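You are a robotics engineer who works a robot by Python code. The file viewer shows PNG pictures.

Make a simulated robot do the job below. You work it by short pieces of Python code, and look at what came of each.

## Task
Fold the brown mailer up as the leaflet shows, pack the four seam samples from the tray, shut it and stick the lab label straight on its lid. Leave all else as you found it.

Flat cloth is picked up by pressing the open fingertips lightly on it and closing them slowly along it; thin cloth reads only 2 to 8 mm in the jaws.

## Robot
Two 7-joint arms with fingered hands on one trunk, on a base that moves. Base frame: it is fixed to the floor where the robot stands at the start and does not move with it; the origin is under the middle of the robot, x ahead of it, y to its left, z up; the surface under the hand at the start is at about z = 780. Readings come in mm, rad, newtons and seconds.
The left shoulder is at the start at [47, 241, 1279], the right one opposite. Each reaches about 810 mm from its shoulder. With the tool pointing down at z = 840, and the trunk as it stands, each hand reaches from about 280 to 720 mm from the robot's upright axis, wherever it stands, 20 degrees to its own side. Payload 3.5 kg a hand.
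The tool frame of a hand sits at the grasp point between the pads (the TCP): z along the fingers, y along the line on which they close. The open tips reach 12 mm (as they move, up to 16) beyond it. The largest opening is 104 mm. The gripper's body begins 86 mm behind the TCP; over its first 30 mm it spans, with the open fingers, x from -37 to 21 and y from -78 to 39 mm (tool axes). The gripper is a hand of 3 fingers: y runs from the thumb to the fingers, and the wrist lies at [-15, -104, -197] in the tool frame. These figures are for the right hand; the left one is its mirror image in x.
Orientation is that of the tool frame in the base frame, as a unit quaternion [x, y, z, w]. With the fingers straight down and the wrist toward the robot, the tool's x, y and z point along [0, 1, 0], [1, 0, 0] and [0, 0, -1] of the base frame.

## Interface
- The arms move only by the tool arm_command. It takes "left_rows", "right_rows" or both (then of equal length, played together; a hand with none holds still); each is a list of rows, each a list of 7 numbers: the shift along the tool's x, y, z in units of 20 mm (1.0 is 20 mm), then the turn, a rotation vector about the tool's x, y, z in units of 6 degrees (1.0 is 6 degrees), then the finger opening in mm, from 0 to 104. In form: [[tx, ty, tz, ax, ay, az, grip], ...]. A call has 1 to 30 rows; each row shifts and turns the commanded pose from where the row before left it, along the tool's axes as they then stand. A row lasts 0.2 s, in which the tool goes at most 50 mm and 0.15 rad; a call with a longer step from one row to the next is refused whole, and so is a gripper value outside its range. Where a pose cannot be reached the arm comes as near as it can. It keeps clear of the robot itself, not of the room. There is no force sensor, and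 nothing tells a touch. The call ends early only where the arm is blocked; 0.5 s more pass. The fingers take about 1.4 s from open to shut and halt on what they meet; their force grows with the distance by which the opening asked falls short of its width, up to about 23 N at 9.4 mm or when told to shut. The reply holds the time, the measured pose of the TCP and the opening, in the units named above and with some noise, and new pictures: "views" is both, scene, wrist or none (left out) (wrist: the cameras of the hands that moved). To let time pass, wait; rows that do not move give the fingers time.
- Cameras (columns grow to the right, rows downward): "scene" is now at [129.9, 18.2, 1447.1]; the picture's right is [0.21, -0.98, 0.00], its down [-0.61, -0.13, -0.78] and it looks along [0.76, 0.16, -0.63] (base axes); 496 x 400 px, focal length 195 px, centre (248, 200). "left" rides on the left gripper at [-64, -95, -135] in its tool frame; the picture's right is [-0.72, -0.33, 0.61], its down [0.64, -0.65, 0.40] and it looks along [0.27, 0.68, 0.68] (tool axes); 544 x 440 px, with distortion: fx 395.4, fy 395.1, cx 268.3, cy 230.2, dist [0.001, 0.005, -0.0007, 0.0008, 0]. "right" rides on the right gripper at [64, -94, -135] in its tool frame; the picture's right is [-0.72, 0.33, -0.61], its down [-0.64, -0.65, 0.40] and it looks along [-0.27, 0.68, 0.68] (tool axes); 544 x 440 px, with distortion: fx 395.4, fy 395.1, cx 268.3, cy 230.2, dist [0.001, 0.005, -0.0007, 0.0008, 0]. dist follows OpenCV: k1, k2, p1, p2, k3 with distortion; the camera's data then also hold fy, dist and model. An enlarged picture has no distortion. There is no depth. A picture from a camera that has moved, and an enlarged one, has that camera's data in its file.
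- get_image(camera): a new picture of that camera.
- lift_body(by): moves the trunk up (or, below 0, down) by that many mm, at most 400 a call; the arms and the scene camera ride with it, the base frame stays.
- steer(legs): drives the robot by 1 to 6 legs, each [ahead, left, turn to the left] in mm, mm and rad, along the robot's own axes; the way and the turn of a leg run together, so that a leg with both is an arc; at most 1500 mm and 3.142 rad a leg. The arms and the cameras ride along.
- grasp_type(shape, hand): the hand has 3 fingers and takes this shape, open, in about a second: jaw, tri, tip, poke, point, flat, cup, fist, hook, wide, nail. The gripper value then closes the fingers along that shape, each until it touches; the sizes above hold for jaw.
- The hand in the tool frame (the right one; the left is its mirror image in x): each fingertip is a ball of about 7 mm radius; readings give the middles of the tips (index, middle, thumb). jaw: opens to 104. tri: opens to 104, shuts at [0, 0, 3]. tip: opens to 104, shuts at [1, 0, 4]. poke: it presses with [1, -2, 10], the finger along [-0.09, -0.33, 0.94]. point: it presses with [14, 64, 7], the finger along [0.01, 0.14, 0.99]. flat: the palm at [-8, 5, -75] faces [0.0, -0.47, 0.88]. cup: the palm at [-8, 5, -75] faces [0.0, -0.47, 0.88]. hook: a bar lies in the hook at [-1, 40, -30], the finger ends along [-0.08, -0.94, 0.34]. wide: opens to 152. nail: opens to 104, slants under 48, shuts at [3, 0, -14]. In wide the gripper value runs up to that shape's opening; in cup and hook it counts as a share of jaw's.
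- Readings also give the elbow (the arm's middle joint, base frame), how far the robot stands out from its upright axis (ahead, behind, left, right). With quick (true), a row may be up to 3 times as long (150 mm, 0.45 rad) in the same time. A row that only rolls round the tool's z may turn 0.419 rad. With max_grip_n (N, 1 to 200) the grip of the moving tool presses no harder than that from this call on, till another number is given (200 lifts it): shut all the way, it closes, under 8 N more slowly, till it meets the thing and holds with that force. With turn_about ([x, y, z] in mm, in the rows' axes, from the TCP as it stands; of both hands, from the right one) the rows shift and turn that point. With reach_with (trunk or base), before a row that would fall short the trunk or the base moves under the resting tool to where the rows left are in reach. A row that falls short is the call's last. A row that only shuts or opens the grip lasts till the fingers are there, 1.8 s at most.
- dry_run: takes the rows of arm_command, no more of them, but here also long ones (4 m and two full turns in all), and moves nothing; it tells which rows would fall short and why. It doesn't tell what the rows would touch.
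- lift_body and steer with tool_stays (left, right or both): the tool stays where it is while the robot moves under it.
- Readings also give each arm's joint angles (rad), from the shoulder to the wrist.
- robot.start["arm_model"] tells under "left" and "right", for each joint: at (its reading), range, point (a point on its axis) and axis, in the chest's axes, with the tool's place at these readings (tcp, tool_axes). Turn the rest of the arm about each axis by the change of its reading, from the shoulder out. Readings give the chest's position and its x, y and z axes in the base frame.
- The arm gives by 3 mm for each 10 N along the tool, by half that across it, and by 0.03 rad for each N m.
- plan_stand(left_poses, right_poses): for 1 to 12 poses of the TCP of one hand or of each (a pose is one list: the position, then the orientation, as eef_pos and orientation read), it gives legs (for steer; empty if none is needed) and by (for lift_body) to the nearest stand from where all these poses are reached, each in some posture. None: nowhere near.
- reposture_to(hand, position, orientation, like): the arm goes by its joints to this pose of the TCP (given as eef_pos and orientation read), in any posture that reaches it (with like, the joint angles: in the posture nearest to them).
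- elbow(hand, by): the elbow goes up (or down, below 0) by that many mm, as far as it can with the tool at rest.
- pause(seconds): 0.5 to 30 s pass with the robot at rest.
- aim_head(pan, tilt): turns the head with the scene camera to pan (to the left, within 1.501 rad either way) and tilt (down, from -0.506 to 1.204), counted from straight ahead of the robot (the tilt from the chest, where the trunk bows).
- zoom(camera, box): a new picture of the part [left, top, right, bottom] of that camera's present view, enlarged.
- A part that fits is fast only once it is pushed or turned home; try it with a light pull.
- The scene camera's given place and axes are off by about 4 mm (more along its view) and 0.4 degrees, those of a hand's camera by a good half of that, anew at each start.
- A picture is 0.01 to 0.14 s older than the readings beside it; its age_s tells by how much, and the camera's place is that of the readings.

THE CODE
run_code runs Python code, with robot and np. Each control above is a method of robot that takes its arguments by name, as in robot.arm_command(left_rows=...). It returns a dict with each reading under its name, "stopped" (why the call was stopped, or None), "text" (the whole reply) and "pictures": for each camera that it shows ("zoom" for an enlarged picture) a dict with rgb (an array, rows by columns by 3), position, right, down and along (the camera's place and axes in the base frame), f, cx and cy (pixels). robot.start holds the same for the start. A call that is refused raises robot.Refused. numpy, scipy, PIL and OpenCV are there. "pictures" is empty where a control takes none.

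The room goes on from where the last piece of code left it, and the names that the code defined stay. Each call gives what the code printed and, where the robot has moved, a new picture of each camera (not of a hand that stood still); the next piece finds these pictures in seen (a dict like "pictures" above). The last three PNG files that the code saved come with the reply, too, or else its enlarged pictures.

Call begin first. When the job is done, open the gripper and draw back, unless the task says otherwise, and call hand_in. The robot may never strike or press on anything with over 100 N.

Request:
begin()

```text
The code runs in /workdir/runs/start0.
time: 0.0
left_eef_pos: [465.7, 311.0, 984.8]
left_orientation: [0.707, 0.707, 0.001, 0.001]
left_grip_width: 103.8
left_shape: jaw
left_fingertips: [[-5.9, 57.8, 2.9], [10.8, 59.4, 3.1], [0.5, -58.8, 2.3]]
left_joint angles: [0.311, 0.611, -0.093, 2.098, 0.508, -1.564, 0.361]
left_elbow: [133.8, 413.7, 1044.1]
right_eef_pos: [525.9, -159.9, 1000.4]
right_orientation: [0.707, 0.707, 0.001, 0.0]
right_grip_width: 103.8
right_shape: jaw
right_fingertips: [[6.2, 58.1, 3.6], [-10.6, 58.8, 3.6], [-0.2, -59.2, 1.7]]
right_joint angles: [0.791, 0.471, -0.712, 1.878, 0.4, -1.609, 0.764]
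right_elbow: [248.0, -360.5, 1083.1]
trunk travel left (down, up): [-375.0, 379.0]
robot x, y, heading: [-1.6, 0.2, -0.002]
stands out: [602.0, 240.0, 484.0, 433.0]
chest position: [26.6, 0.2, 1282.1]
chest axes: [[0.9972, 0.0, -0.0753], [0.0, 1.0, 0.0], [0.0753, 0.0, 0.9972]]
head pan, tilt: [0.211, 0.677]
at 0 s; pictures: scene, right, left
```

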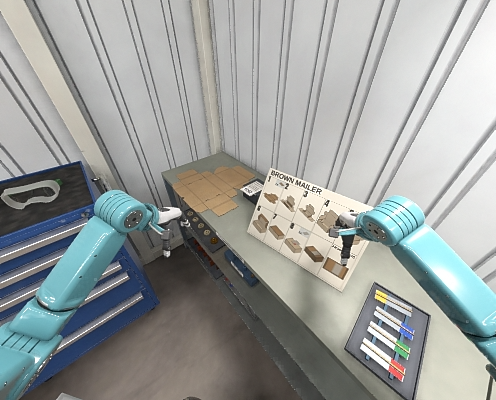

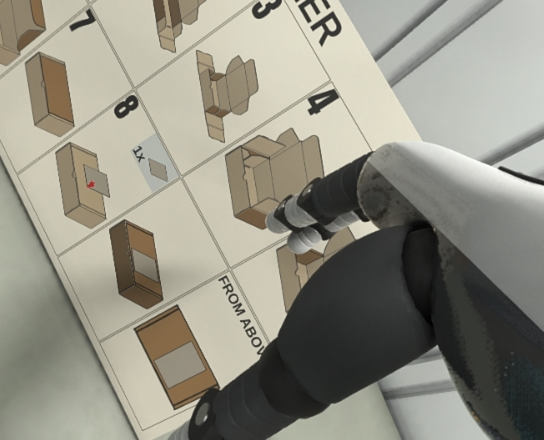

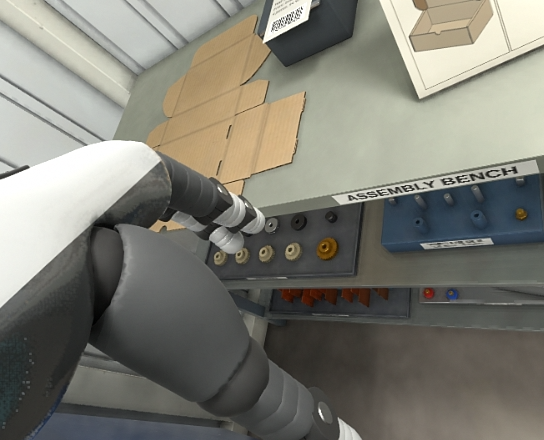

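```python
print(robot.start.keys())
from PIL import Image
def save(p,name):
    Image.fromarray(np.asarray(p['rgb']).astype(np.uint8)).save(name)
z=robot.zoom(camera='scene',box=[240,160,380,300]); save(z['pictures']['zoom'],'a.png')
z=robot.zoom(camera='scene',box=[160,140,280,260]); save(z['pictures']['zoom'],'b.png')
z=robot.zoom(camera='scene',box=[330,270,450,400]); save(z['pictures']['zoom'],'c.png')
print({k:v for k,v in z['pictures']['zoom'].items() if k!='rgb'}, z['pictures']['zoom']['rgb'].shape)
print(robot.start['arm_model'])
```

```text
dict_keys(['stopped', 'text', 'time', 'left_eef_pos', 'left_orientation', 'left_grip_width', 'left_shape', 'left_fingertips', 'left_joint angles', 'left_elbow', 'right_eef_pos', 'right_orientation', 'right_grip_width', 'right_shape', 'right_fingertips', 'right_joint angles', 'right_elbow', 'trunk travel left (down, up)', 'robot x, y, heading', 'stands out', 'chest position', 'chest axes', 'head pan, tilt', 'pictures', 'arm_model'])
{'position': array([ 129.9,   18.2, 1447.1]), 'right': array([ 0.2093, -0.9778,  0.    ]), 'down': array([-0.6125, -0.1311, -0.7795]), 'along': array([ 0.7622,  0.1632, -0.6264]), 'f': 601.3, 'cx': -188.9, 'cy': -215.4, 'age_s': 0.041} (400, 496, 3)
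{'left': {'at': [0.31137, 0.61034, -0.0925, 2.09806, 0.50824, -1.56416, 0.36163], 'range': [[-1.15192, 2.96706], [-0.40143, 2.56563], [-2.56563, 2.56563], [0.03491, 2.51327], [-2.86234, 2.86234], [-2.00713, 2.00713], [-3.00197, 3.00197]], 'point': [[20.0, 173.5, 0.0], [20.0, 240.5, 0.0], [42.7, 292.4, -70.6], [123.4, 411.2, -227.9], [206.6, 392.8, -189.0], [340.4, 325.8, -73.1], [376.7, 325.8, -114.4]], 'axis': [[0.0, -1.0, 0.0], [0.9519, 0.0, 0.3064], [-0.2511, -0.5731, 0.78], [0.0869, -0.816, -0.5715], [-0.7068, 0.3538, -0.6126], [-0.2657, -0.9353, -0.2336], [-0.6603, 0.0, 0.751]], 'slides': [False, False, False, False, False, False, False], 'tcp': [459.4, 310.7, -261.9], 'tool_axes': [[0.0, 1.0, 0.0], [0.9972, 0.0, 0.0753], [0.0753, 0.0, -0.9972]]}, 'right': {'at': [0.79029, 0.47089, -0.71192, 1.87832, 0.39898, -1.60867, 0.76498], 'range': [[-1.15192, 2.96706], [-0.40143, 2.56563], [-2.56563, 2.56563], [0.03491, 2.51327], [-2.86234, 2.86234], [-2.00713, 2.00713], [-3.00197, 3.00197]], 'point': [[20.0, -173.5, 0.0], [20.0, -240.5, 0.0], [77.3, -281.6, -56.7], [232.3, -360.6, -179.6], [302.2, -306.3, -149.1], [400.0, -175.3, -53.7], [436.3, -175.3, -95.0]], 'axis': [[0.0, -1.0, 0.0], [-0.7036, 0.0, -0.7106], [0.6332, -0.4537, -0.627], [0.2155, -0.6747, 0.7059], [0.5167, 0.6922, 0.5039], [0.5204, -0.7213, 0.4571], [0.6598, -0.0002, -0.7514]], 'slides': [False, False, False, False, False, False, False], 'tcp': [518.9, -160.2, -242.6], 'tool_axes': [[0.0, 1.0, -0.0003], [0.9972, 0.0001, 0.0747], [0.0747, -0.0003, -0.9972]]}}
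at 0 s; pictures: a.png, b.png, c.png
```

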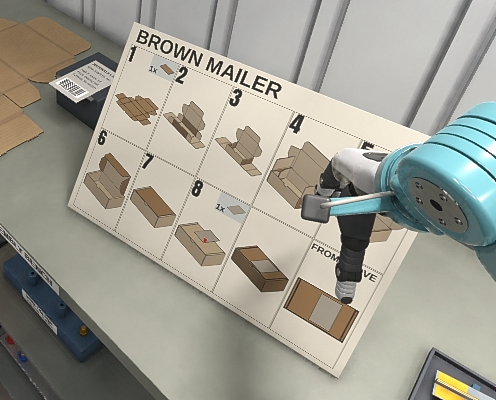

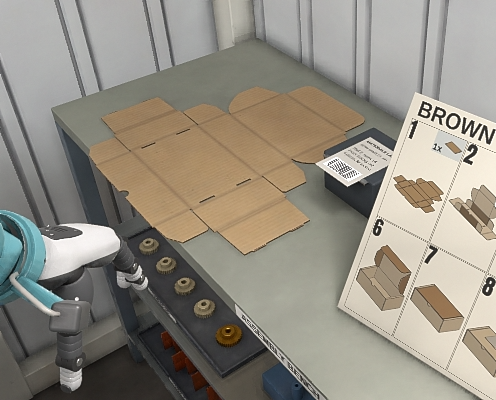

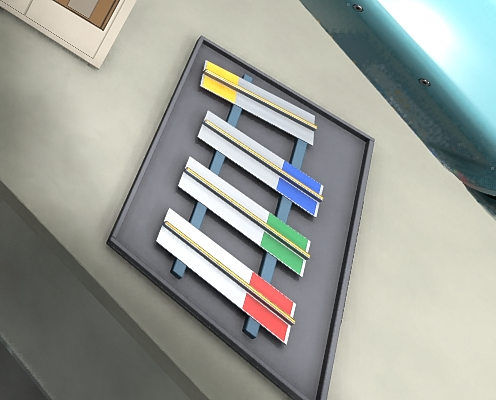

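```python
def zoom(cam,box,name=None):
    z=robot.zoom(camera=cam,box=[float(b) for b in box])['pictures']['zoom']
    if name: save(z,name)
    return z
zoom('scene',[256,168,316,216],'a.png')
zoom('scene',[246,205,306,253],'b.png')
zoom('scene',[290,185,350,233],'c.png')
```

```text
at 0 s; pictures: a.png, b.png, c.png
```

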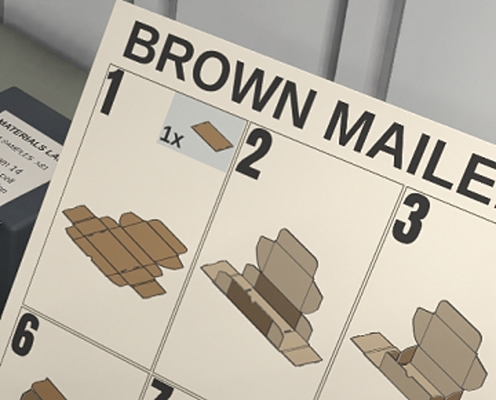

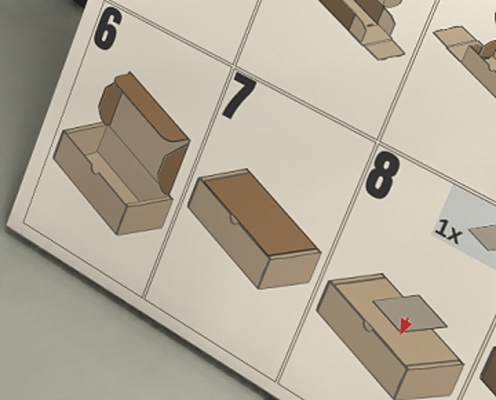

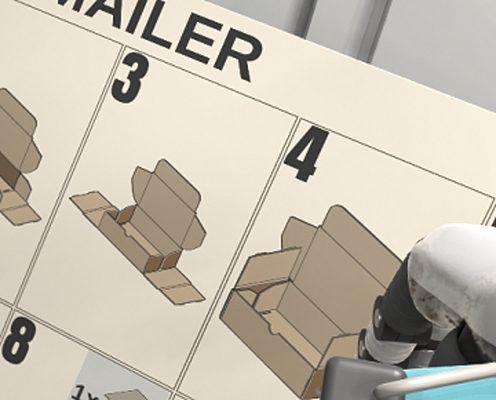

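```python
import cv2
from scipy.spatial.transform import Rotation as Rot
np.set_printoptions(precision=1,suppress=True,linewidth=150)
def ray(p,u,v):
    f=p.get('f',p.get('fx')); fy=p.get('fy',f)
    x=(u-p['cx'])/f; y=(v-p['cy'])/fy
    d=np.array(p['along'])+x*np.array(p['right'])+y*np.array(p['down'])
    return np.array(p['position'],float),d/np.linalg.norm(d)
def onz(p,u,v,z=780):
    o,d=ray(p,u,v); return o+d*(z-o[2])/d[2]
def proj(p,P):
    q=np.asarray(P,float)-np.array(p['position']); f=p.get('f',p.get('fx')); fy=p.get('fy',f)
    zz=q@np.array(p['along'])
    return np.stack([p['cx']+f*(q@np.array(p['right']))/zz, p['cy']+fy*(q@np.array(p['down']))/zz],-1)
s=robot.start['pictures']['scene']
for n,(u,v) in dict(corner_near=(162,172),corner_far=(222,151),edge1=(345,369),edge2=(250,272),leafL=(248,231),leafR=(341,291),trayA=(379,283),trayB=(430,315),trayC=(345,347),mailer=(205,190),label=(251,188)).items():
    print(n,onz(s,u,v))
print({k:v for k,v in robot.start['pictures']['left'].items() if k!='rgb'})
r=robot.aim_head(pan=-0.9,tilt=0.8); save(r['pictures']['scene'],'a.png')
r=robot.aim_head(pan=1.2,tilt=0.9); save(r['pictures']['scene'],'b.png')
r=robot.aim_head(pan=0.0,tilt=1.2); save(r['pictures']['scene'],'c.png')
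```

```text
corner_near [1112.1  811.8  780. ]
corner_far [1504.5  523.1  780. ]
edge1 [ 302.4 -205.2  780. ]
edge2 [523.2  94.8 780. ]
leafL [721.4 144.8 780. ]
leafR [ 518.6 -226.7  780. ]
trayA [ 577.4 -363.6  780. ]
trayB [ 496.7 -488.8  780. ]
trayC [ 352.8 -213.3  780. ]
mailer [980.1 456.2 780. ]
label [1055.9  198.4  780. ]
{'position': array([ 370. ,  246.5, 1120.5]), 'right': array([-0.3, -0.7, -0.6]), 'down': array([-0.7,  0.6, -0.4]), 'along': array([ 0.7,  0.3, -0.7]), 'f': 395.4, 'cx': 268.3, 'cy': 230.2, 'fy': 395.1, 'dist': array([ 0.,  0., -0.,  0.,  0.]), 'model': 'radial', 'age_s': 0.043}
at 6 s; pictures: scene, a.png, b.png, c.png
```

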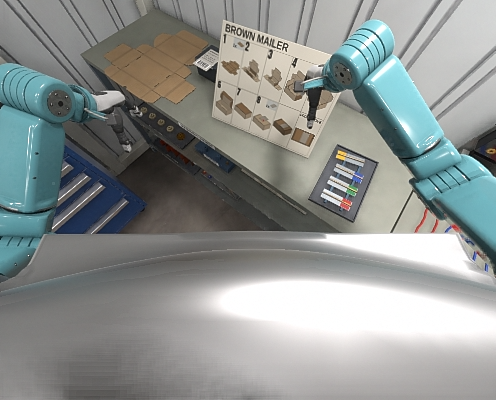

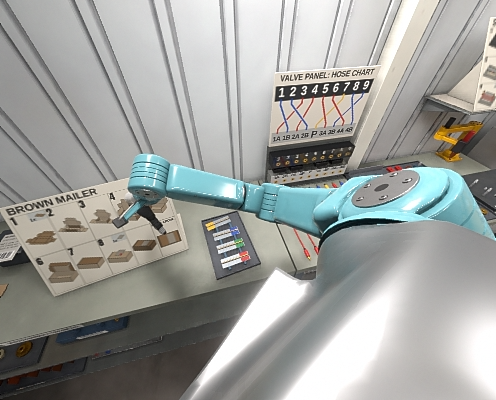

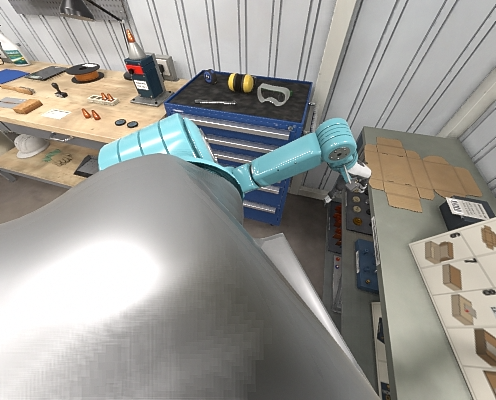

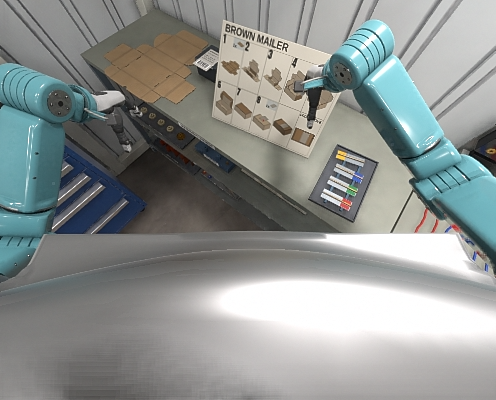

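```python
s=robot.start['pictures']['scene']
print('cab floor corner',onz(s,160,303,60),onz(s,160,303,0), onz(s,30,385,60))
print('wall floor',onz(s,140,268,0),onz(s,183,241,0))
r=robot.aim_head(pan=0.75,tilt=0.85); p1=r['pictures']['scene']; save(p1,'a.png')
zoom('scene',[100,100,400,340],'b.png')
print(r['text'])
```

```text
cab floor corner [591.3 732.9  60. ] [611.3 763.8   0. ] [  77.8 1167.    60. ]
wall floor [ 828.5 1079.     0. ] [1163.2  862.6    0. ]
time: 7.4
left_eef_pos: [465.7, 311.1, 984.8]
left_orientation: [0.707, 0.707, 0.001, 0.001]
left_grip_width: 103.8
left_shape: jaw
left_fingertips: [[-5.9, 57.8, 2.9], [10.8, 59.4, 3.1], [0.5, -58.8, 2.3]]
left_joint angles: [0.311, 0.611, -0.093, 2.098, 0.508, -1.564, 0.361]
left_elbow: [133.8, 413.7, 1044.1]
right_eef_pos: [525.9, -160.0, 1000.4]
right_orientation: [0.707, 0.707, 0.001, 0.0]
right_grip_width: 103.8
right_shape: jaw
right_fingertips: [[6.2, 58.1, 3.6], [-10.6, 58.8, 3.6], [-0.2, -59.2, 1.7]]
right_joint angles: [0.791, 0.471, -0.712, 1.878, 0.4, -1.609, 0.764]
right_elbow: [248.0, -360.5, 1083.1]
trunk travel left (down, up): [-375.0, 379.0]
robot x, y, heading: [-1.6, 0.2, -0.002]
stands out: [602.0, 240.0, 484.0, 433.0]
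chest position: [26.6, 0.2, 1282.1]
chest axes: [[0.9972, 0.0, -0.0753], [0.0, 1.0, 0.0], [0.0753, 0.0, 0.9972]]
head pan, tilt: [0.749, 0.85]
at 7 s; pictures: scene, a.png, b.png
```

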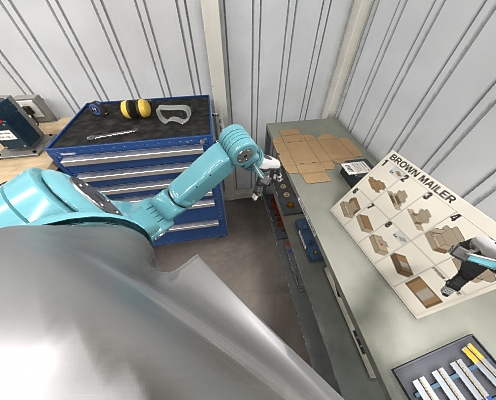

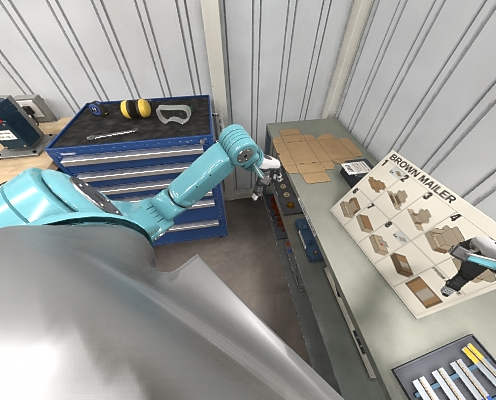

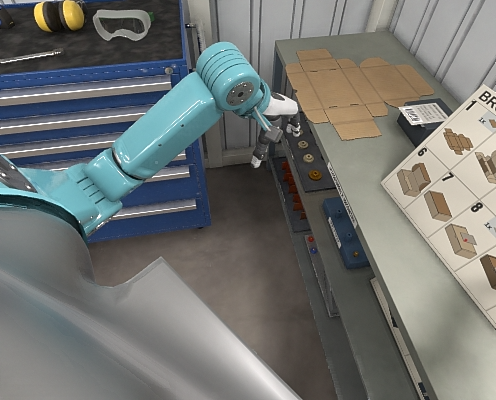

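```python
import time
ST={}
def upd(r):
    ST.update({k:v for k,v in r.items() if k not in('pictures',)})
    if r.get('stopped'): print('STOPPED:',r['stopped'])
    return r
upd(r)
def pose(h):
    return np.array(ST[h+'_eef_pos'],float),Rot.from_quat(ST[h+'_orientation'])
p,R=pose('right')
r=upd(robot.arm_command(right_rows=[[-2,-1.2,-0.5,0,0,0,104]]*5))
print(pose('right')[0],p)
r=upd(robot.aim_head(pan=-0.05,tilt=0.75)); s2=r['pictures']['scene']
zoom('scene',[180,120,350,257],'a.png')
```

```text
[ 406.6 -360.4 1048.5] [ 525.9 -160.  1000.4]
at 10 s; pictures: scene, right, a.png
```

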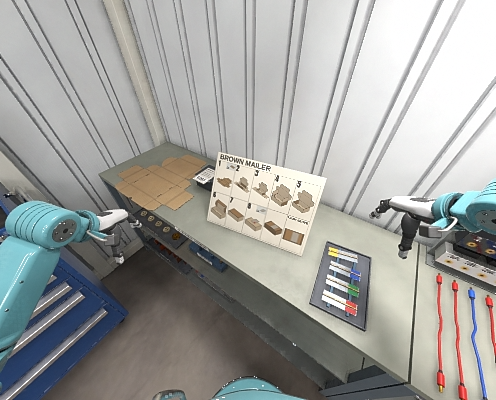

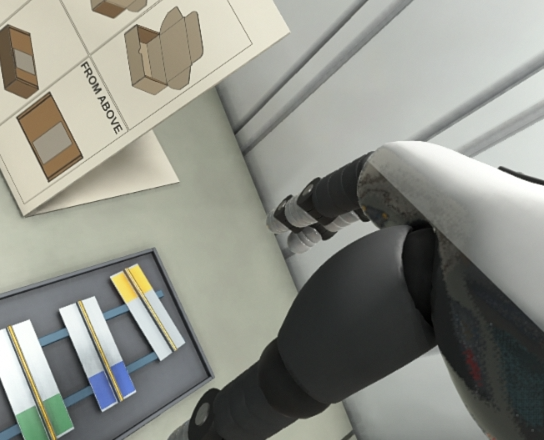

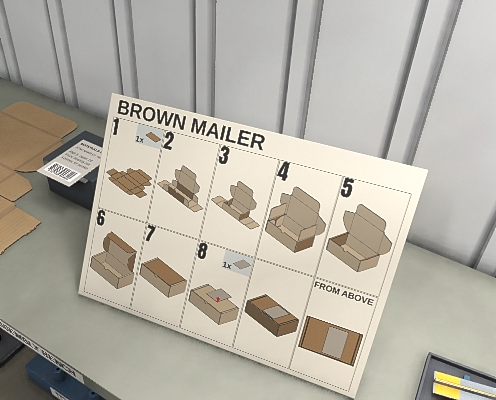

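```python
def big(p,name,k=2):
    im=Image.fromarray(np.asarray(p['rgb']).astype(np.uint8)); im.resize((im.width*k,im.height*k),Image.LANCZOS).save(name)
big(zoom('scene',[212,160,272,208]),'a.png')
big(zoom('scene',[262,168,322,216]),'b.png')
big(zoom('scene',[252,205,312,253]),'c.png')
```

```text
at 10 s; pictures: a.png, b.png, c.png
```

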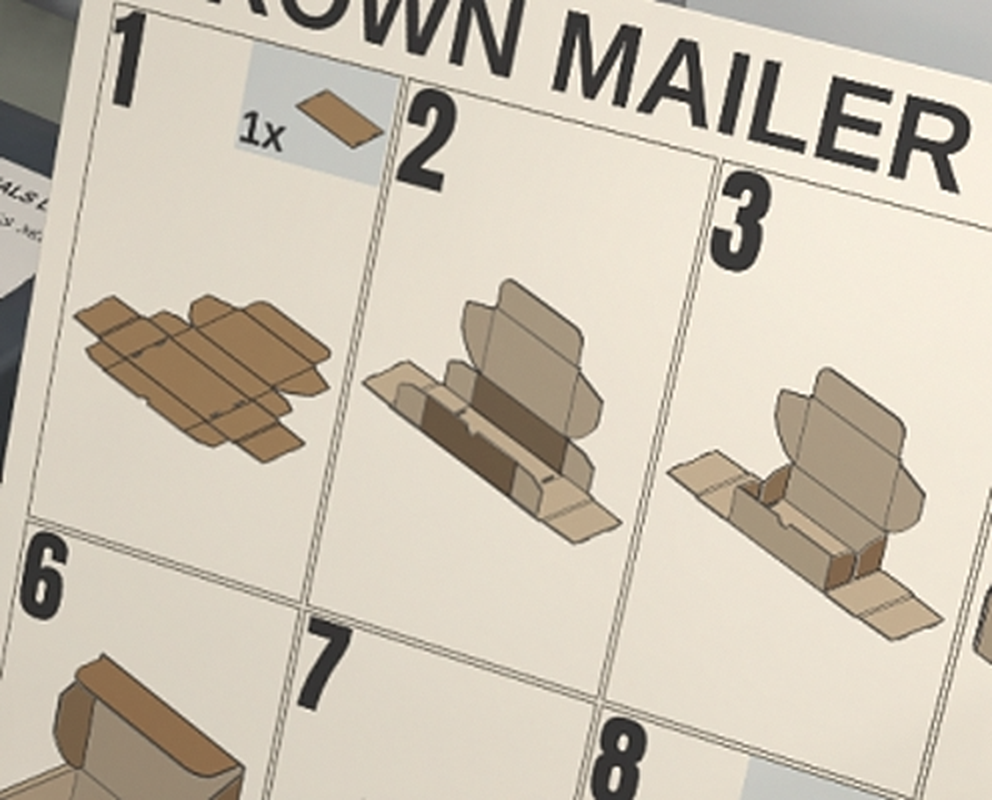

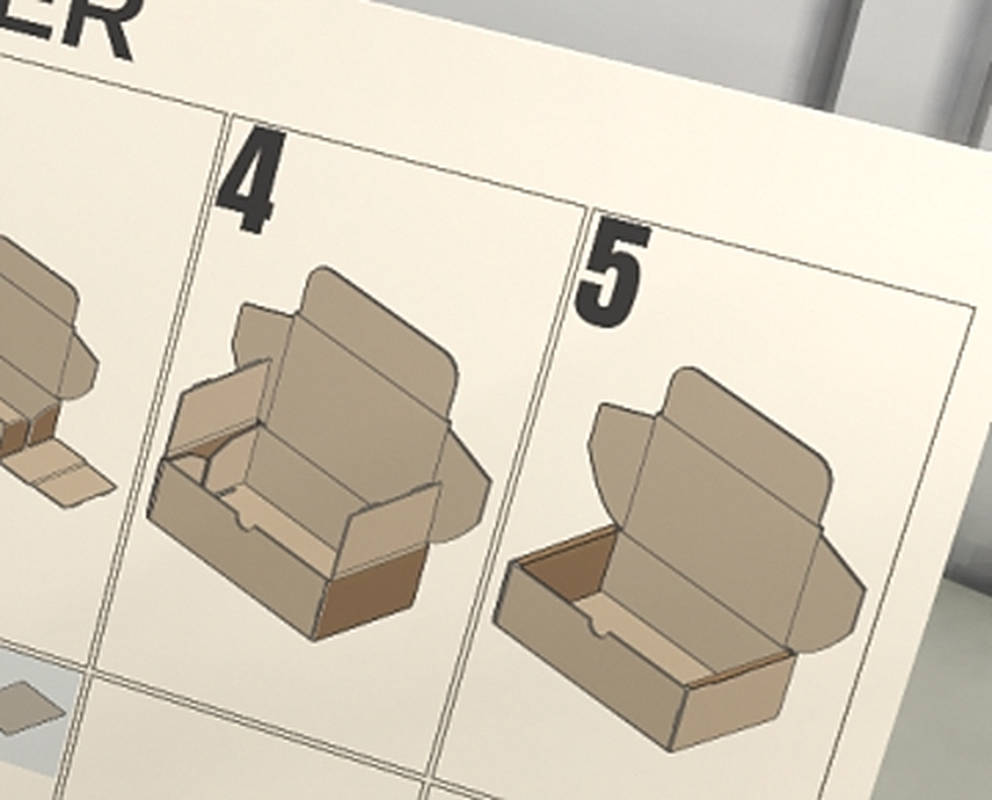

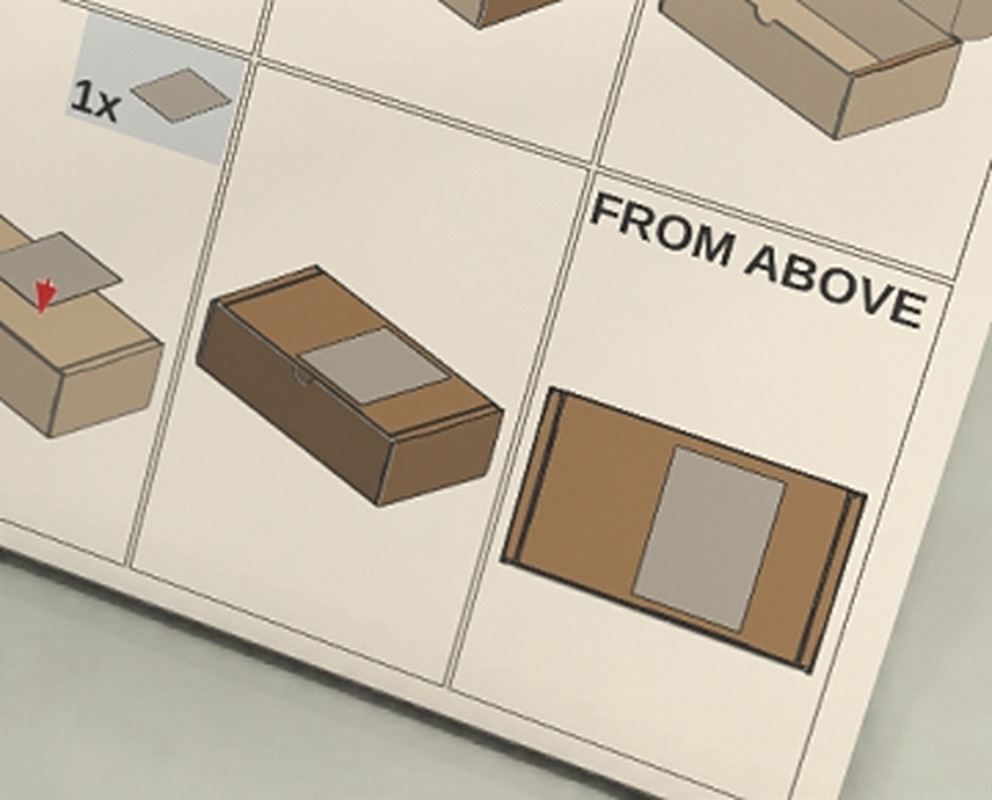

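```python
from PIL import ImageDraw
TH=np.radians(-38.5)
def Rz(t): return np.array([[np.cos(t),-np.sin(t),0],[np.sin(t),np.cos(t),0],[0,0,1]])
FR=dict(R=Rz(TH),o=np.zeros(3))
def W(p): return FR['R']@np.asarray(p,float)+FR['o'] if np.ndim(p)==1 else np.asarray(p,float)@FR['R'].T+FR['o']
def B(p): return (np.asarray(p,float)-FR['o'])@FR['R']
def top(p,xr,yr,z,sc=2,grid=50,name=None):
    xs=np.arange(xr[1],xr[0],-1/sc); ys=np.arange(yr[1],yr[0],-1/sc)
    Y,X=np.meshgrid(ys,xs); P=W(np.stack([X,Y,np.full_like(X,z)],-1))
    uv=proj(p,P).astype(np.float32)
    im=cv2.remap(np.asarray(p['rgb']).astype(np.uint8),uv[...,0]-0.5*HALF,uv[...,1]-0.5*HALF,cv2.INTER_CUBIC)
    if name:
        I=Image.fromarray(im); d=ImageDraw.Draw(I,'RGBA')
        if grid:
            for x in np.arange(np.ceil(xr[0]/grid)*grid,xr[1],grid):
                v=(xr[1]-x)*sc; d.line([(0,v),(I.width,v)],fill=(0,255,255,70)); d.text((2,v),'%d'%x,fill=(255,0,0))
            for y in np.arange(np.ceil(yr[0]/grid)*grid,yr[1],grid):
                u=(yr[1]-y)*sc; d.line([(u,0),(u,I.height)],fill=(0,255,255,70)); d.text((u+2,2),'%d'%y,fill=(255,0,0))
        I.save(name)
    return im
HALF=0
top(s2,(-200,1000),(-500,1400),780,sc=0.6,grid=100,name='a.png')
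top(p1,(-600,600),(200,1500),0,sc=0.7,grid=100,name='b.png')
z=zoom('scene',[105,135,225,231]); top(z,(300,900),(650,1350),782,sc=1.3,name='c.png');
```

```text
at 10 s; pictures: a.png, b.png, c.png
```

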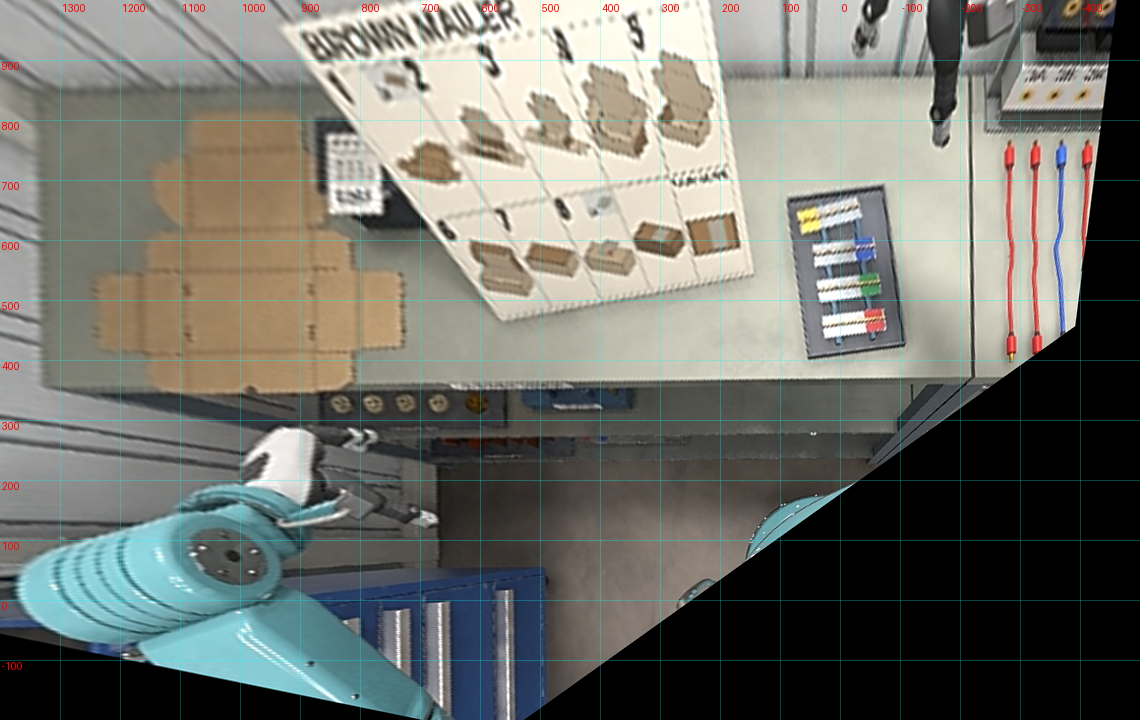

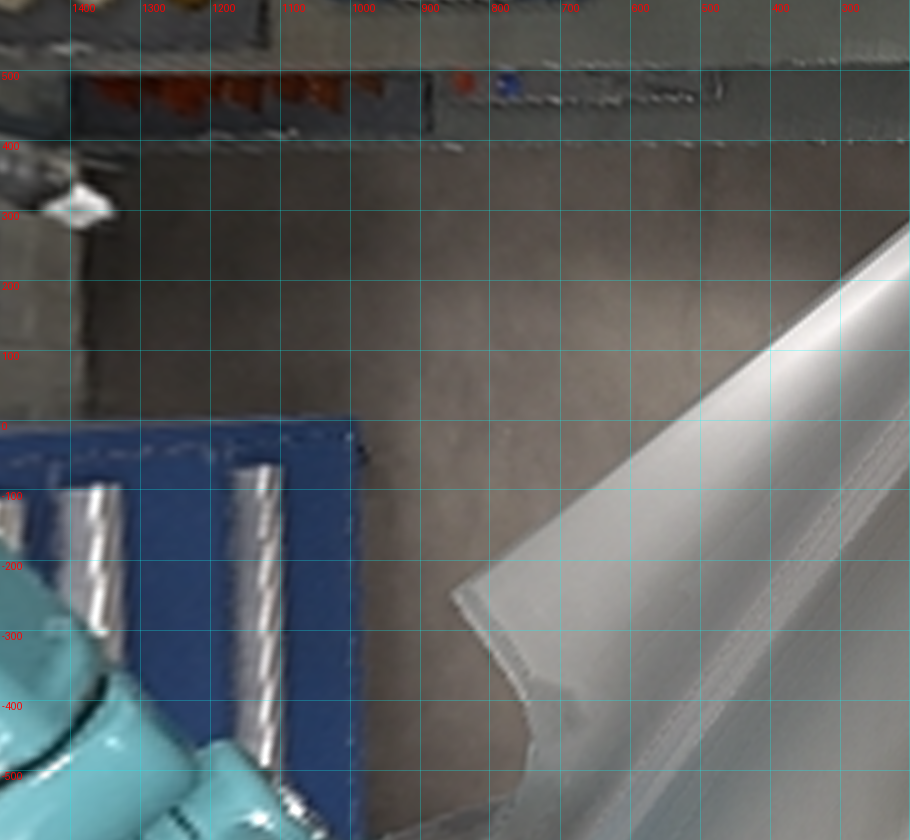

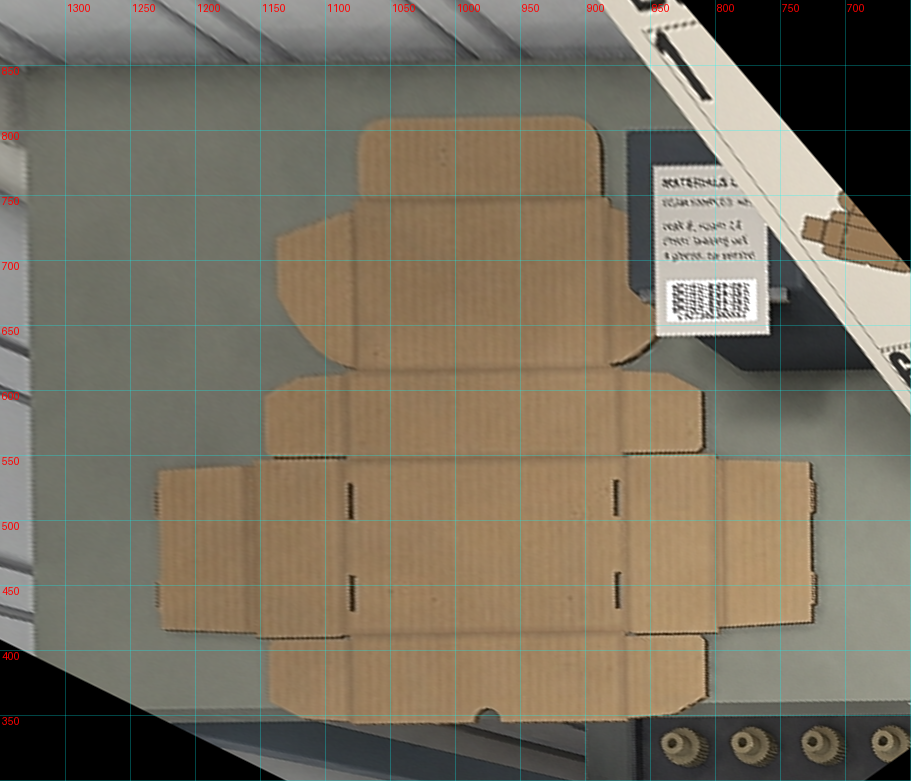

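```python
CMD={}; GR={'left':104.,'right':104.}
def sync(h=None):
    for k in ([h] if h else ['left','right']): CMD[k]=pose(k)
sync()
def unit(v): v=np.asarray(v,float); return v/np.linalg.norm(v)
def ori(z,y):
    "tool orientation from z,y given in the work frame -> Rotation in base"
    z=unit(z); y=np.asarray(y,float); y=unit(y-z*(y@z)); x=np.cross(y,z)
    return Rot.from_matrix(FR['R']@np.stack([x,y,z],1))
def seg(p0,R0,p1,R1,v=30,w=0.12,n=None):
    rv=(R0.inv()*R1).as_rotvec()
    if n is None: n=max(1,int(np.ceil(max(np.linalg.norm(p1-p0)/v,np.linalg.norm(rv)/w)-1e-6)))
    return [(p0+(p1-p0)*k/n,R0*Rot.from_rotvec(rv*k/n)) for k in range(1,n+1)]
def torows(c,ps,gs):
    p,R=c; rows=[]
    for (q,Q),g in zip(ps,gs):
        t=R.inv().apply(q-p)/20; a=np.degrees((R.inv()*Q).as_rotvec())/6
        rows.append([float(x) for x in (*t,*a,g)]); p,R=q,Q
    return rows
def play(paths,grips=None,quiet=False,**kw):
    "paths: {hand:[(p_base,Rot),...]}; grips {hand: value or list}"
    grips=grips or {}
    n=max(len(v) for v in paths.values()); P={};G={}
    for h,v in paths.items():
        P[h]=list(v)+[v[-1]]*(n-len(v))
        g=grips.get(h); g=GR[h] if g is None else g
        g=list(g) if np.ndim(g) else [g]
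        G[h]=g+[g[-1]]*(n-len(g))
    for i in range(0,n,30):
        a={h+'_rows':torows(CMD[h],P[h][i:i+30],G[h][i:i+30]) for h in P}
        r=upd(robot.arm_command(**a,**kw))
        for h in P: CMD[h]=P[h][min(n,i+30)-1]; GR[h]=float(G[h][min(n,i+30)-1])
        if r.get('stopped'):
            for h in P: sync(h)
            print(r['text'][:400]); raise RuntimeError('stopped')
    if not quiet:
        for h in P: rep(h)
    return r
def rep(h):
    p,R=pose(h); print(h,'at',B(p),'err',B(p)-B(CMD[h][0]),'rot',np.degrees((CMD[h][1].inv()*R).as_rotvec()),'grip',ST[h+'_grip_width'],'elbow',B(ST[h+'_elbow']))
def path(h,wps,v=30,w=0.12):
    p,R=CMD[h]; out=[]
    for wp in wps:
        q,Q=wp if isinstance(wp,tuple) else (wp,None)
        q=p if q is None else W(q); Q=R if Q is None else Q
        out+=seg(p,R,q,Q,v,w); p,R=q,Q
    return out
def go(h,p=None,R=None,g=None,v=30,w=0.12,**kw):
    return play({h:path(h,[(p,R)],v,w)},{h:g},**kw)
def grip(h,g,**kw): return play({h:[CMD[h]]},{h:g},**kw)
def img(cam,name=None):
    p=robot.get_image(camera=cam)['pictures'][cam]
    if name: save(p,name)
    return p
def dry(h,wps):
    p,R=CMD[h]; ps=[]
    for q,Q in wps: ps.append((W(q),Q))
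    r=robot.dry_run(**{h+'_rows':torows(CMD[h],ps,[GR[h]]*len(ps))}); print(r['text']); return r
for z in (800,900,1000,1100): print(z,B(onz(p1,216,138,z)),B(onz(p1,213,96,z)), B(onz(s,82,162,z)))
# look back at the base with the left camera
Rl=CMD['left'][1]
Rl2=Rot.from_rotvec([0,np.radians(65),0])*Rl
dry('left',[(B([420,311,985]),Rl2)])
```

```text
800 [  14.5 1171.4  800. ] [  17. 1805.  800.] [ -24.2 1779.2  800. ]
900 [  19.6 1003.   900. ] [  21.8 1536.5  900. ] [  -6.5 1519.   900. ]
1000 [  24.8  834.7 1000. ] [  26.5 1268.  1000. ] [  11.2 1258.7 1000. ]
1100 [  29.9  666.3 1100. ] [  31.3  999.5 1100. ] [  28.9  998.5 1100. ]
every row is in reach
left fingertips at the last pose, as now bent (base frame): [[442.0, 305.0, 932.0], [441.0, 322.0, 930.0], [393.0, 311.0, 1038.0]]
at 10 s; pictures: scene
```

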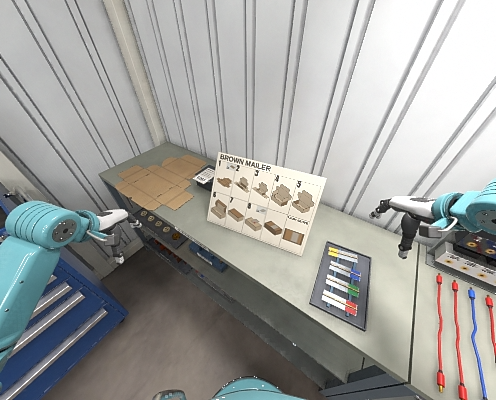

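```python
go('left',B([420,311,985]),Rl2)
pl=img('left'); 
top(pl,(-500,600),(-400,1100),0,sc=0.6,grid=100,name='a.png');
print(ST['stands out'])
```

```text
left at [136.  504.8 984.8] err [ 0.9 -0.  -0.2] rot [ 0.4  0.2 -0. ] grip 103.8 elbow [ -26.   486.8 1179.7]
[613.0, 240.0, 469.0, 599.0]
at 13 s; pictures: scene, left, a.png
```

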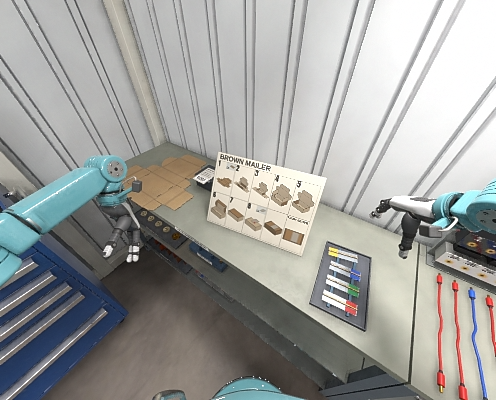

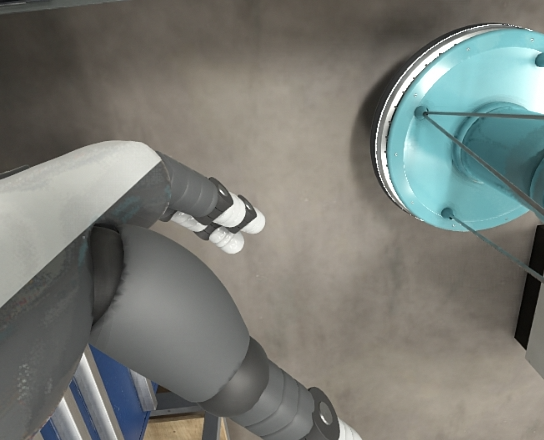

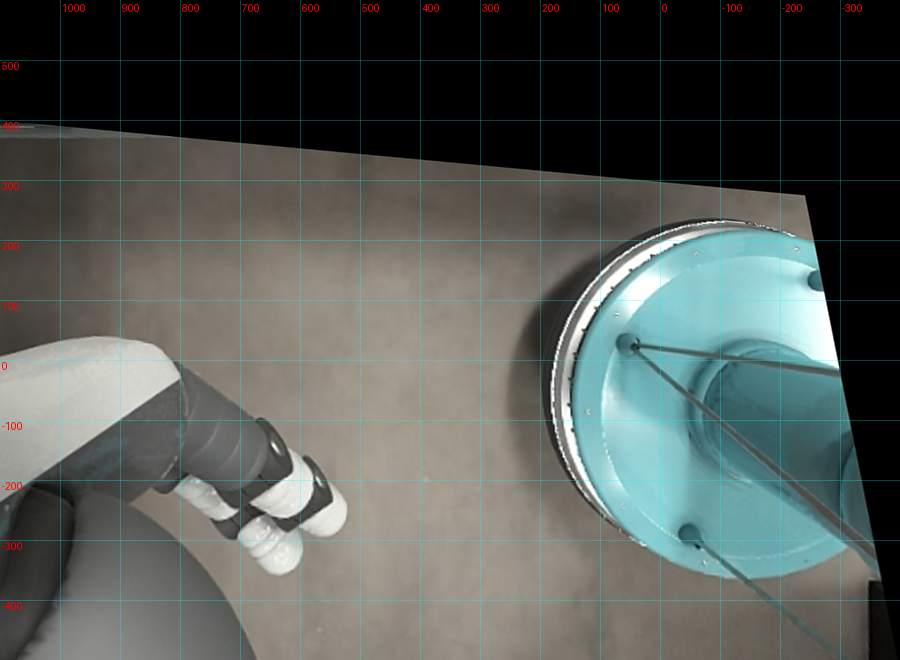

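```python
Rd=Rot.from_matrix(np.array([[0,1,0],[1,0,0],[0,0,-1.]]).T)
play({'left':path('left',[(B([400,220,1020]),Rd)]),'right':path('right',[(B([400,-220,1020]),Rd)])})
r=upd(robot.lift_body(by=130)); sync()
def drive(Xb,Yb,hd):
    "to bench-frame place and heading (deg)"
    x,y,h=ST['robot x, y, heading']; t=Rz(TH)@np.array([Xb,Yb,0]); d=Rz(-h)@(t-np.array([x,y,0]))
    dh=np.radians(hd)+TH-h
    legs=[]
    if np.linalg.norm(d)>3: legs.append([float(d[0]),float(d[1]),0.])
    if abs(dh)>0.01: legs.append([0.,0.,float(dh)])
    r=upd(robot.steer(legs=legs)); sync(); where(); return r
def where():
    x,y,h=ST['robot x, y, heading']; print('robot (bench)',Rz(-TH)@np.array([x,y,0]),np.degrees(h-TH),'chest',ST['chest position'])
drive(70,480,38.5)
r=upd(robot.aim_head(pan=0.7,tilt=0.8)); p2=r['pictures']['scene']
rep('left');rep('right')
```

```text
left at [ 176.   421.4 1020.2] err [-0.   0.2  0.2] rot [ 0.1 -0.2  0. ] grip 103.8 elbow [-159.3  502.4 1187.1]
right at [ 446.8   76.1 1021.2] err [-3.2 -0.8  1.2] rot [-0.1  0.1  0. ] grip 103.7 elbow [ 404.1 -247.5 1086.2]
robot (bench) [ 68.  480.3   0. ] 38.8437746770785 chest [360.5, 336.2, 1410.1]
left at [ 241.2  904.6 1150.4] err [ 0.2 -0.2  0.2] rot [-0.   0.2 -0. ] grip 103.8 elbow [ -96.2  951.3 1264.9]
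right at [ 517.7  562.6 1152.3] err [ 0.2 -0.2  0. ] rot [0. 0. 0.] grip 103.7 elbow [ 449.4  246.6 1198.7]
at 22 s; pictures: scene, right, left
```

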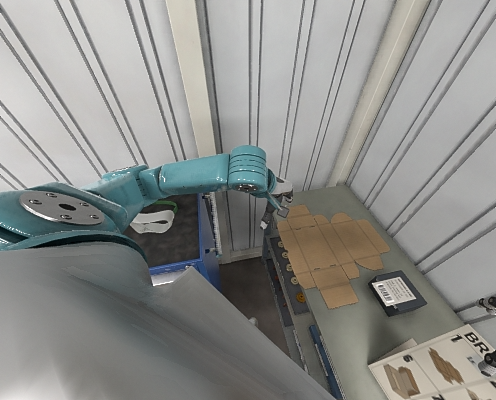

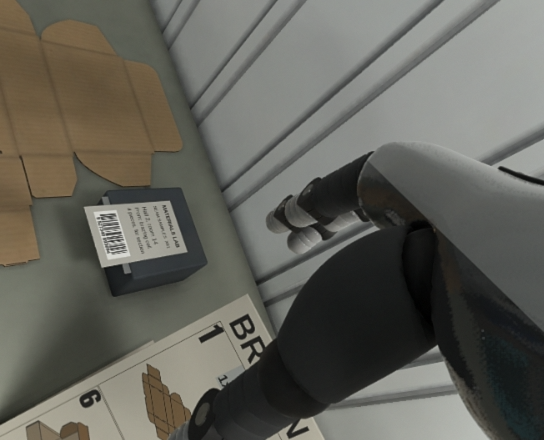

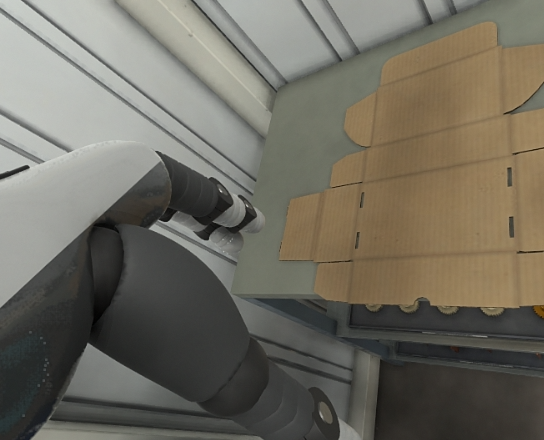

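```python
def tri(*obs):
    A=np.zeros((3,3));b=np.zeros(3);rs=[]
    for p,u,v in obs:
        o,d=ray(p,u,v); M=np.eye(3)-np.outer(d,d); A+=M;b+=M@o; rs.append((o,M))
    P=np.linalg.solve(A,b); return B(P),np.array([np.linalg.norm(M@(P-o)) for o,M in rs])
print('cab top front corner',tri((p1,216,138),(p2,201,260)))
print('cab top back corner',tri((p1,213,96),(p2,199,193)))
L0=seen['left'];R0=seen['right']
zoom('scene',[130,180,280,320],'a.png')
zl=zoom('right',[60,160,230,310],'b.png')
zs=zoom('scene',[350,255,440,328],'c.png')
```

```text
cab top front corner (array([ 13.8, 909.9, 957.6]), array([8.9, 8.9]))
cab top back corner (array([  24.1, 1141. , 1048.4]), array([4.8, 4.8]))
at 22 s; pictures: a.png, b.png, c.png
```

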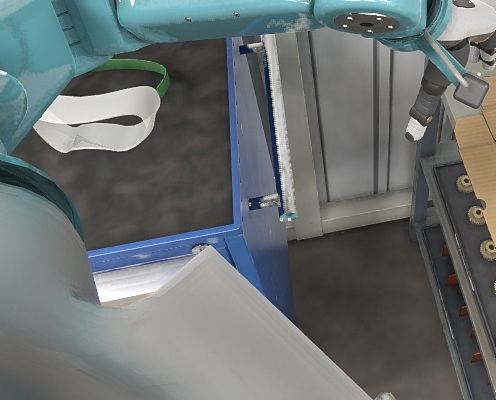

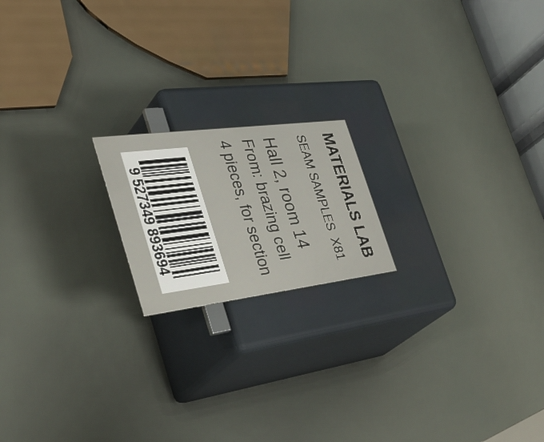

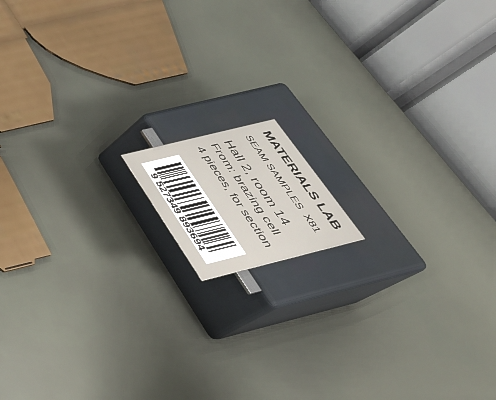

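```python
drive(100,645,25)
r=upd(robot.aim_head(pan=0.25,tilt=0.95)); p3=r['pictures']['scene']
print(proj(p3,W([[340,1240,780],[820,1100,780],[340,720,780],[820,720,780]])))
print(r['text'])
```

```text
robot (bench) [100.6 645.6   0. ] 25.5511538300434 chest [490.4, 444.7, 1409.9]
[[182.2 214.5]
 [268.2 170.7]
 [274.  293.1]
 [333.  208.1]]
time: 25.9
left_eef_pos: [920.8, 570.2, 1150.9]
left_orientation: [0.783, 0.622, -0.002, -0.003]
left_grip_width: 103.8
left_shape: jaw
left_fingertips: [[-5.9, 57.8, 2.9], [10.8, 59.4, 3.1], [0.5, -58.8, 2.3]]
left_joint angles: [0.674, 0.918, -0.773, 2.358, 0.616, -1.614, 1.044]
left_elbow: [746.7, 864.7, 1263.1]
right_eef_pos: [821.9, 141.4, 1151.1]
right_orientation: [0.783, 0.623, 0.0, 0.0]
right_grip_width: 103.7
right_shape: jaw
right_fingertips: [[6.2, 58.1, 3.6], [-10.6, 58.8, 3.6], [-0.2, -59.2, 1.7]]
right_joint angles: [0.44, 0.684, -0.457, 2.361, 0.482, -1.775, 0.782]
right_elbow: [530.7, 3.6, 1198.6]
trunk travel left (down, up): [-504.0, 250.0]
robot x, y, heading: [480.6, 442.6, -0.226]
stands out: [476.0, 240.0, 541.0, 495.0]
chest position: [490.3, 444.7, 1409.9]
chest axes: [[0.974, -0.2255, -0.0216], [0.2255, 0.9742, 0.0], [0.021, -0.0049, 0.9998]]
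head pan, tilt: [0.251, 0.951]
at 26 s; pictures: scene, right, left
```

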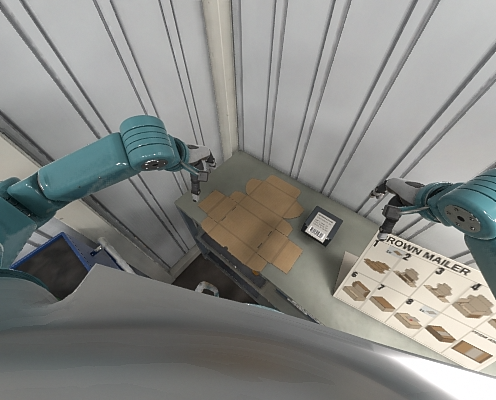

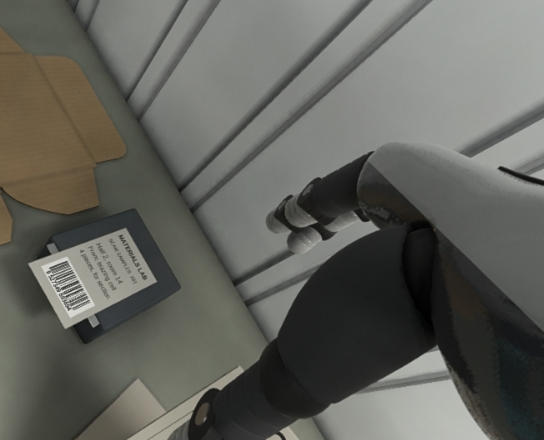

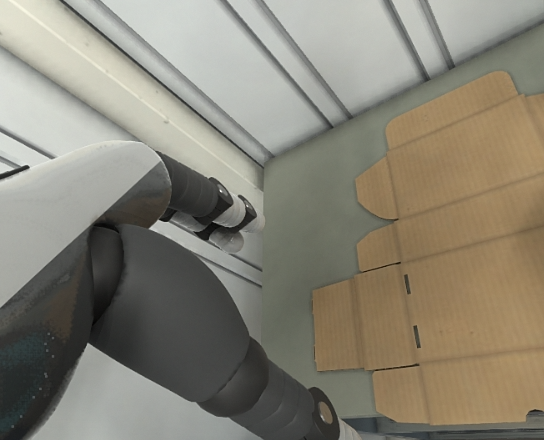

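```python
def zat(cam,P,half,name=None,base=None):
    base=base or img(cam)
    u,v=proj(base,W(P)); H,Wd=base['rgb'].shape[:2]; hh=half*H/Wd
    u=np.clip(u,half,Wd-half); v=np.clip(v,hh,H-hh)
    return zoom(cam,[u-half,v-hh,u+half,v+hh],name)
z1=zat('scene',[560,970,780],70,base=p3)
top(z1,(320,840),(700,1260),782,sc=2,name='a.png')
L1=img('left')
top(L1,(320,840),(700,1260),782,sc=2,name='b.png')
top(L0,(320,840),(700,1260),782,sc=2,name='c.png');
```

```text
at 26 s; pictures: a.png, b.png, c.png
```

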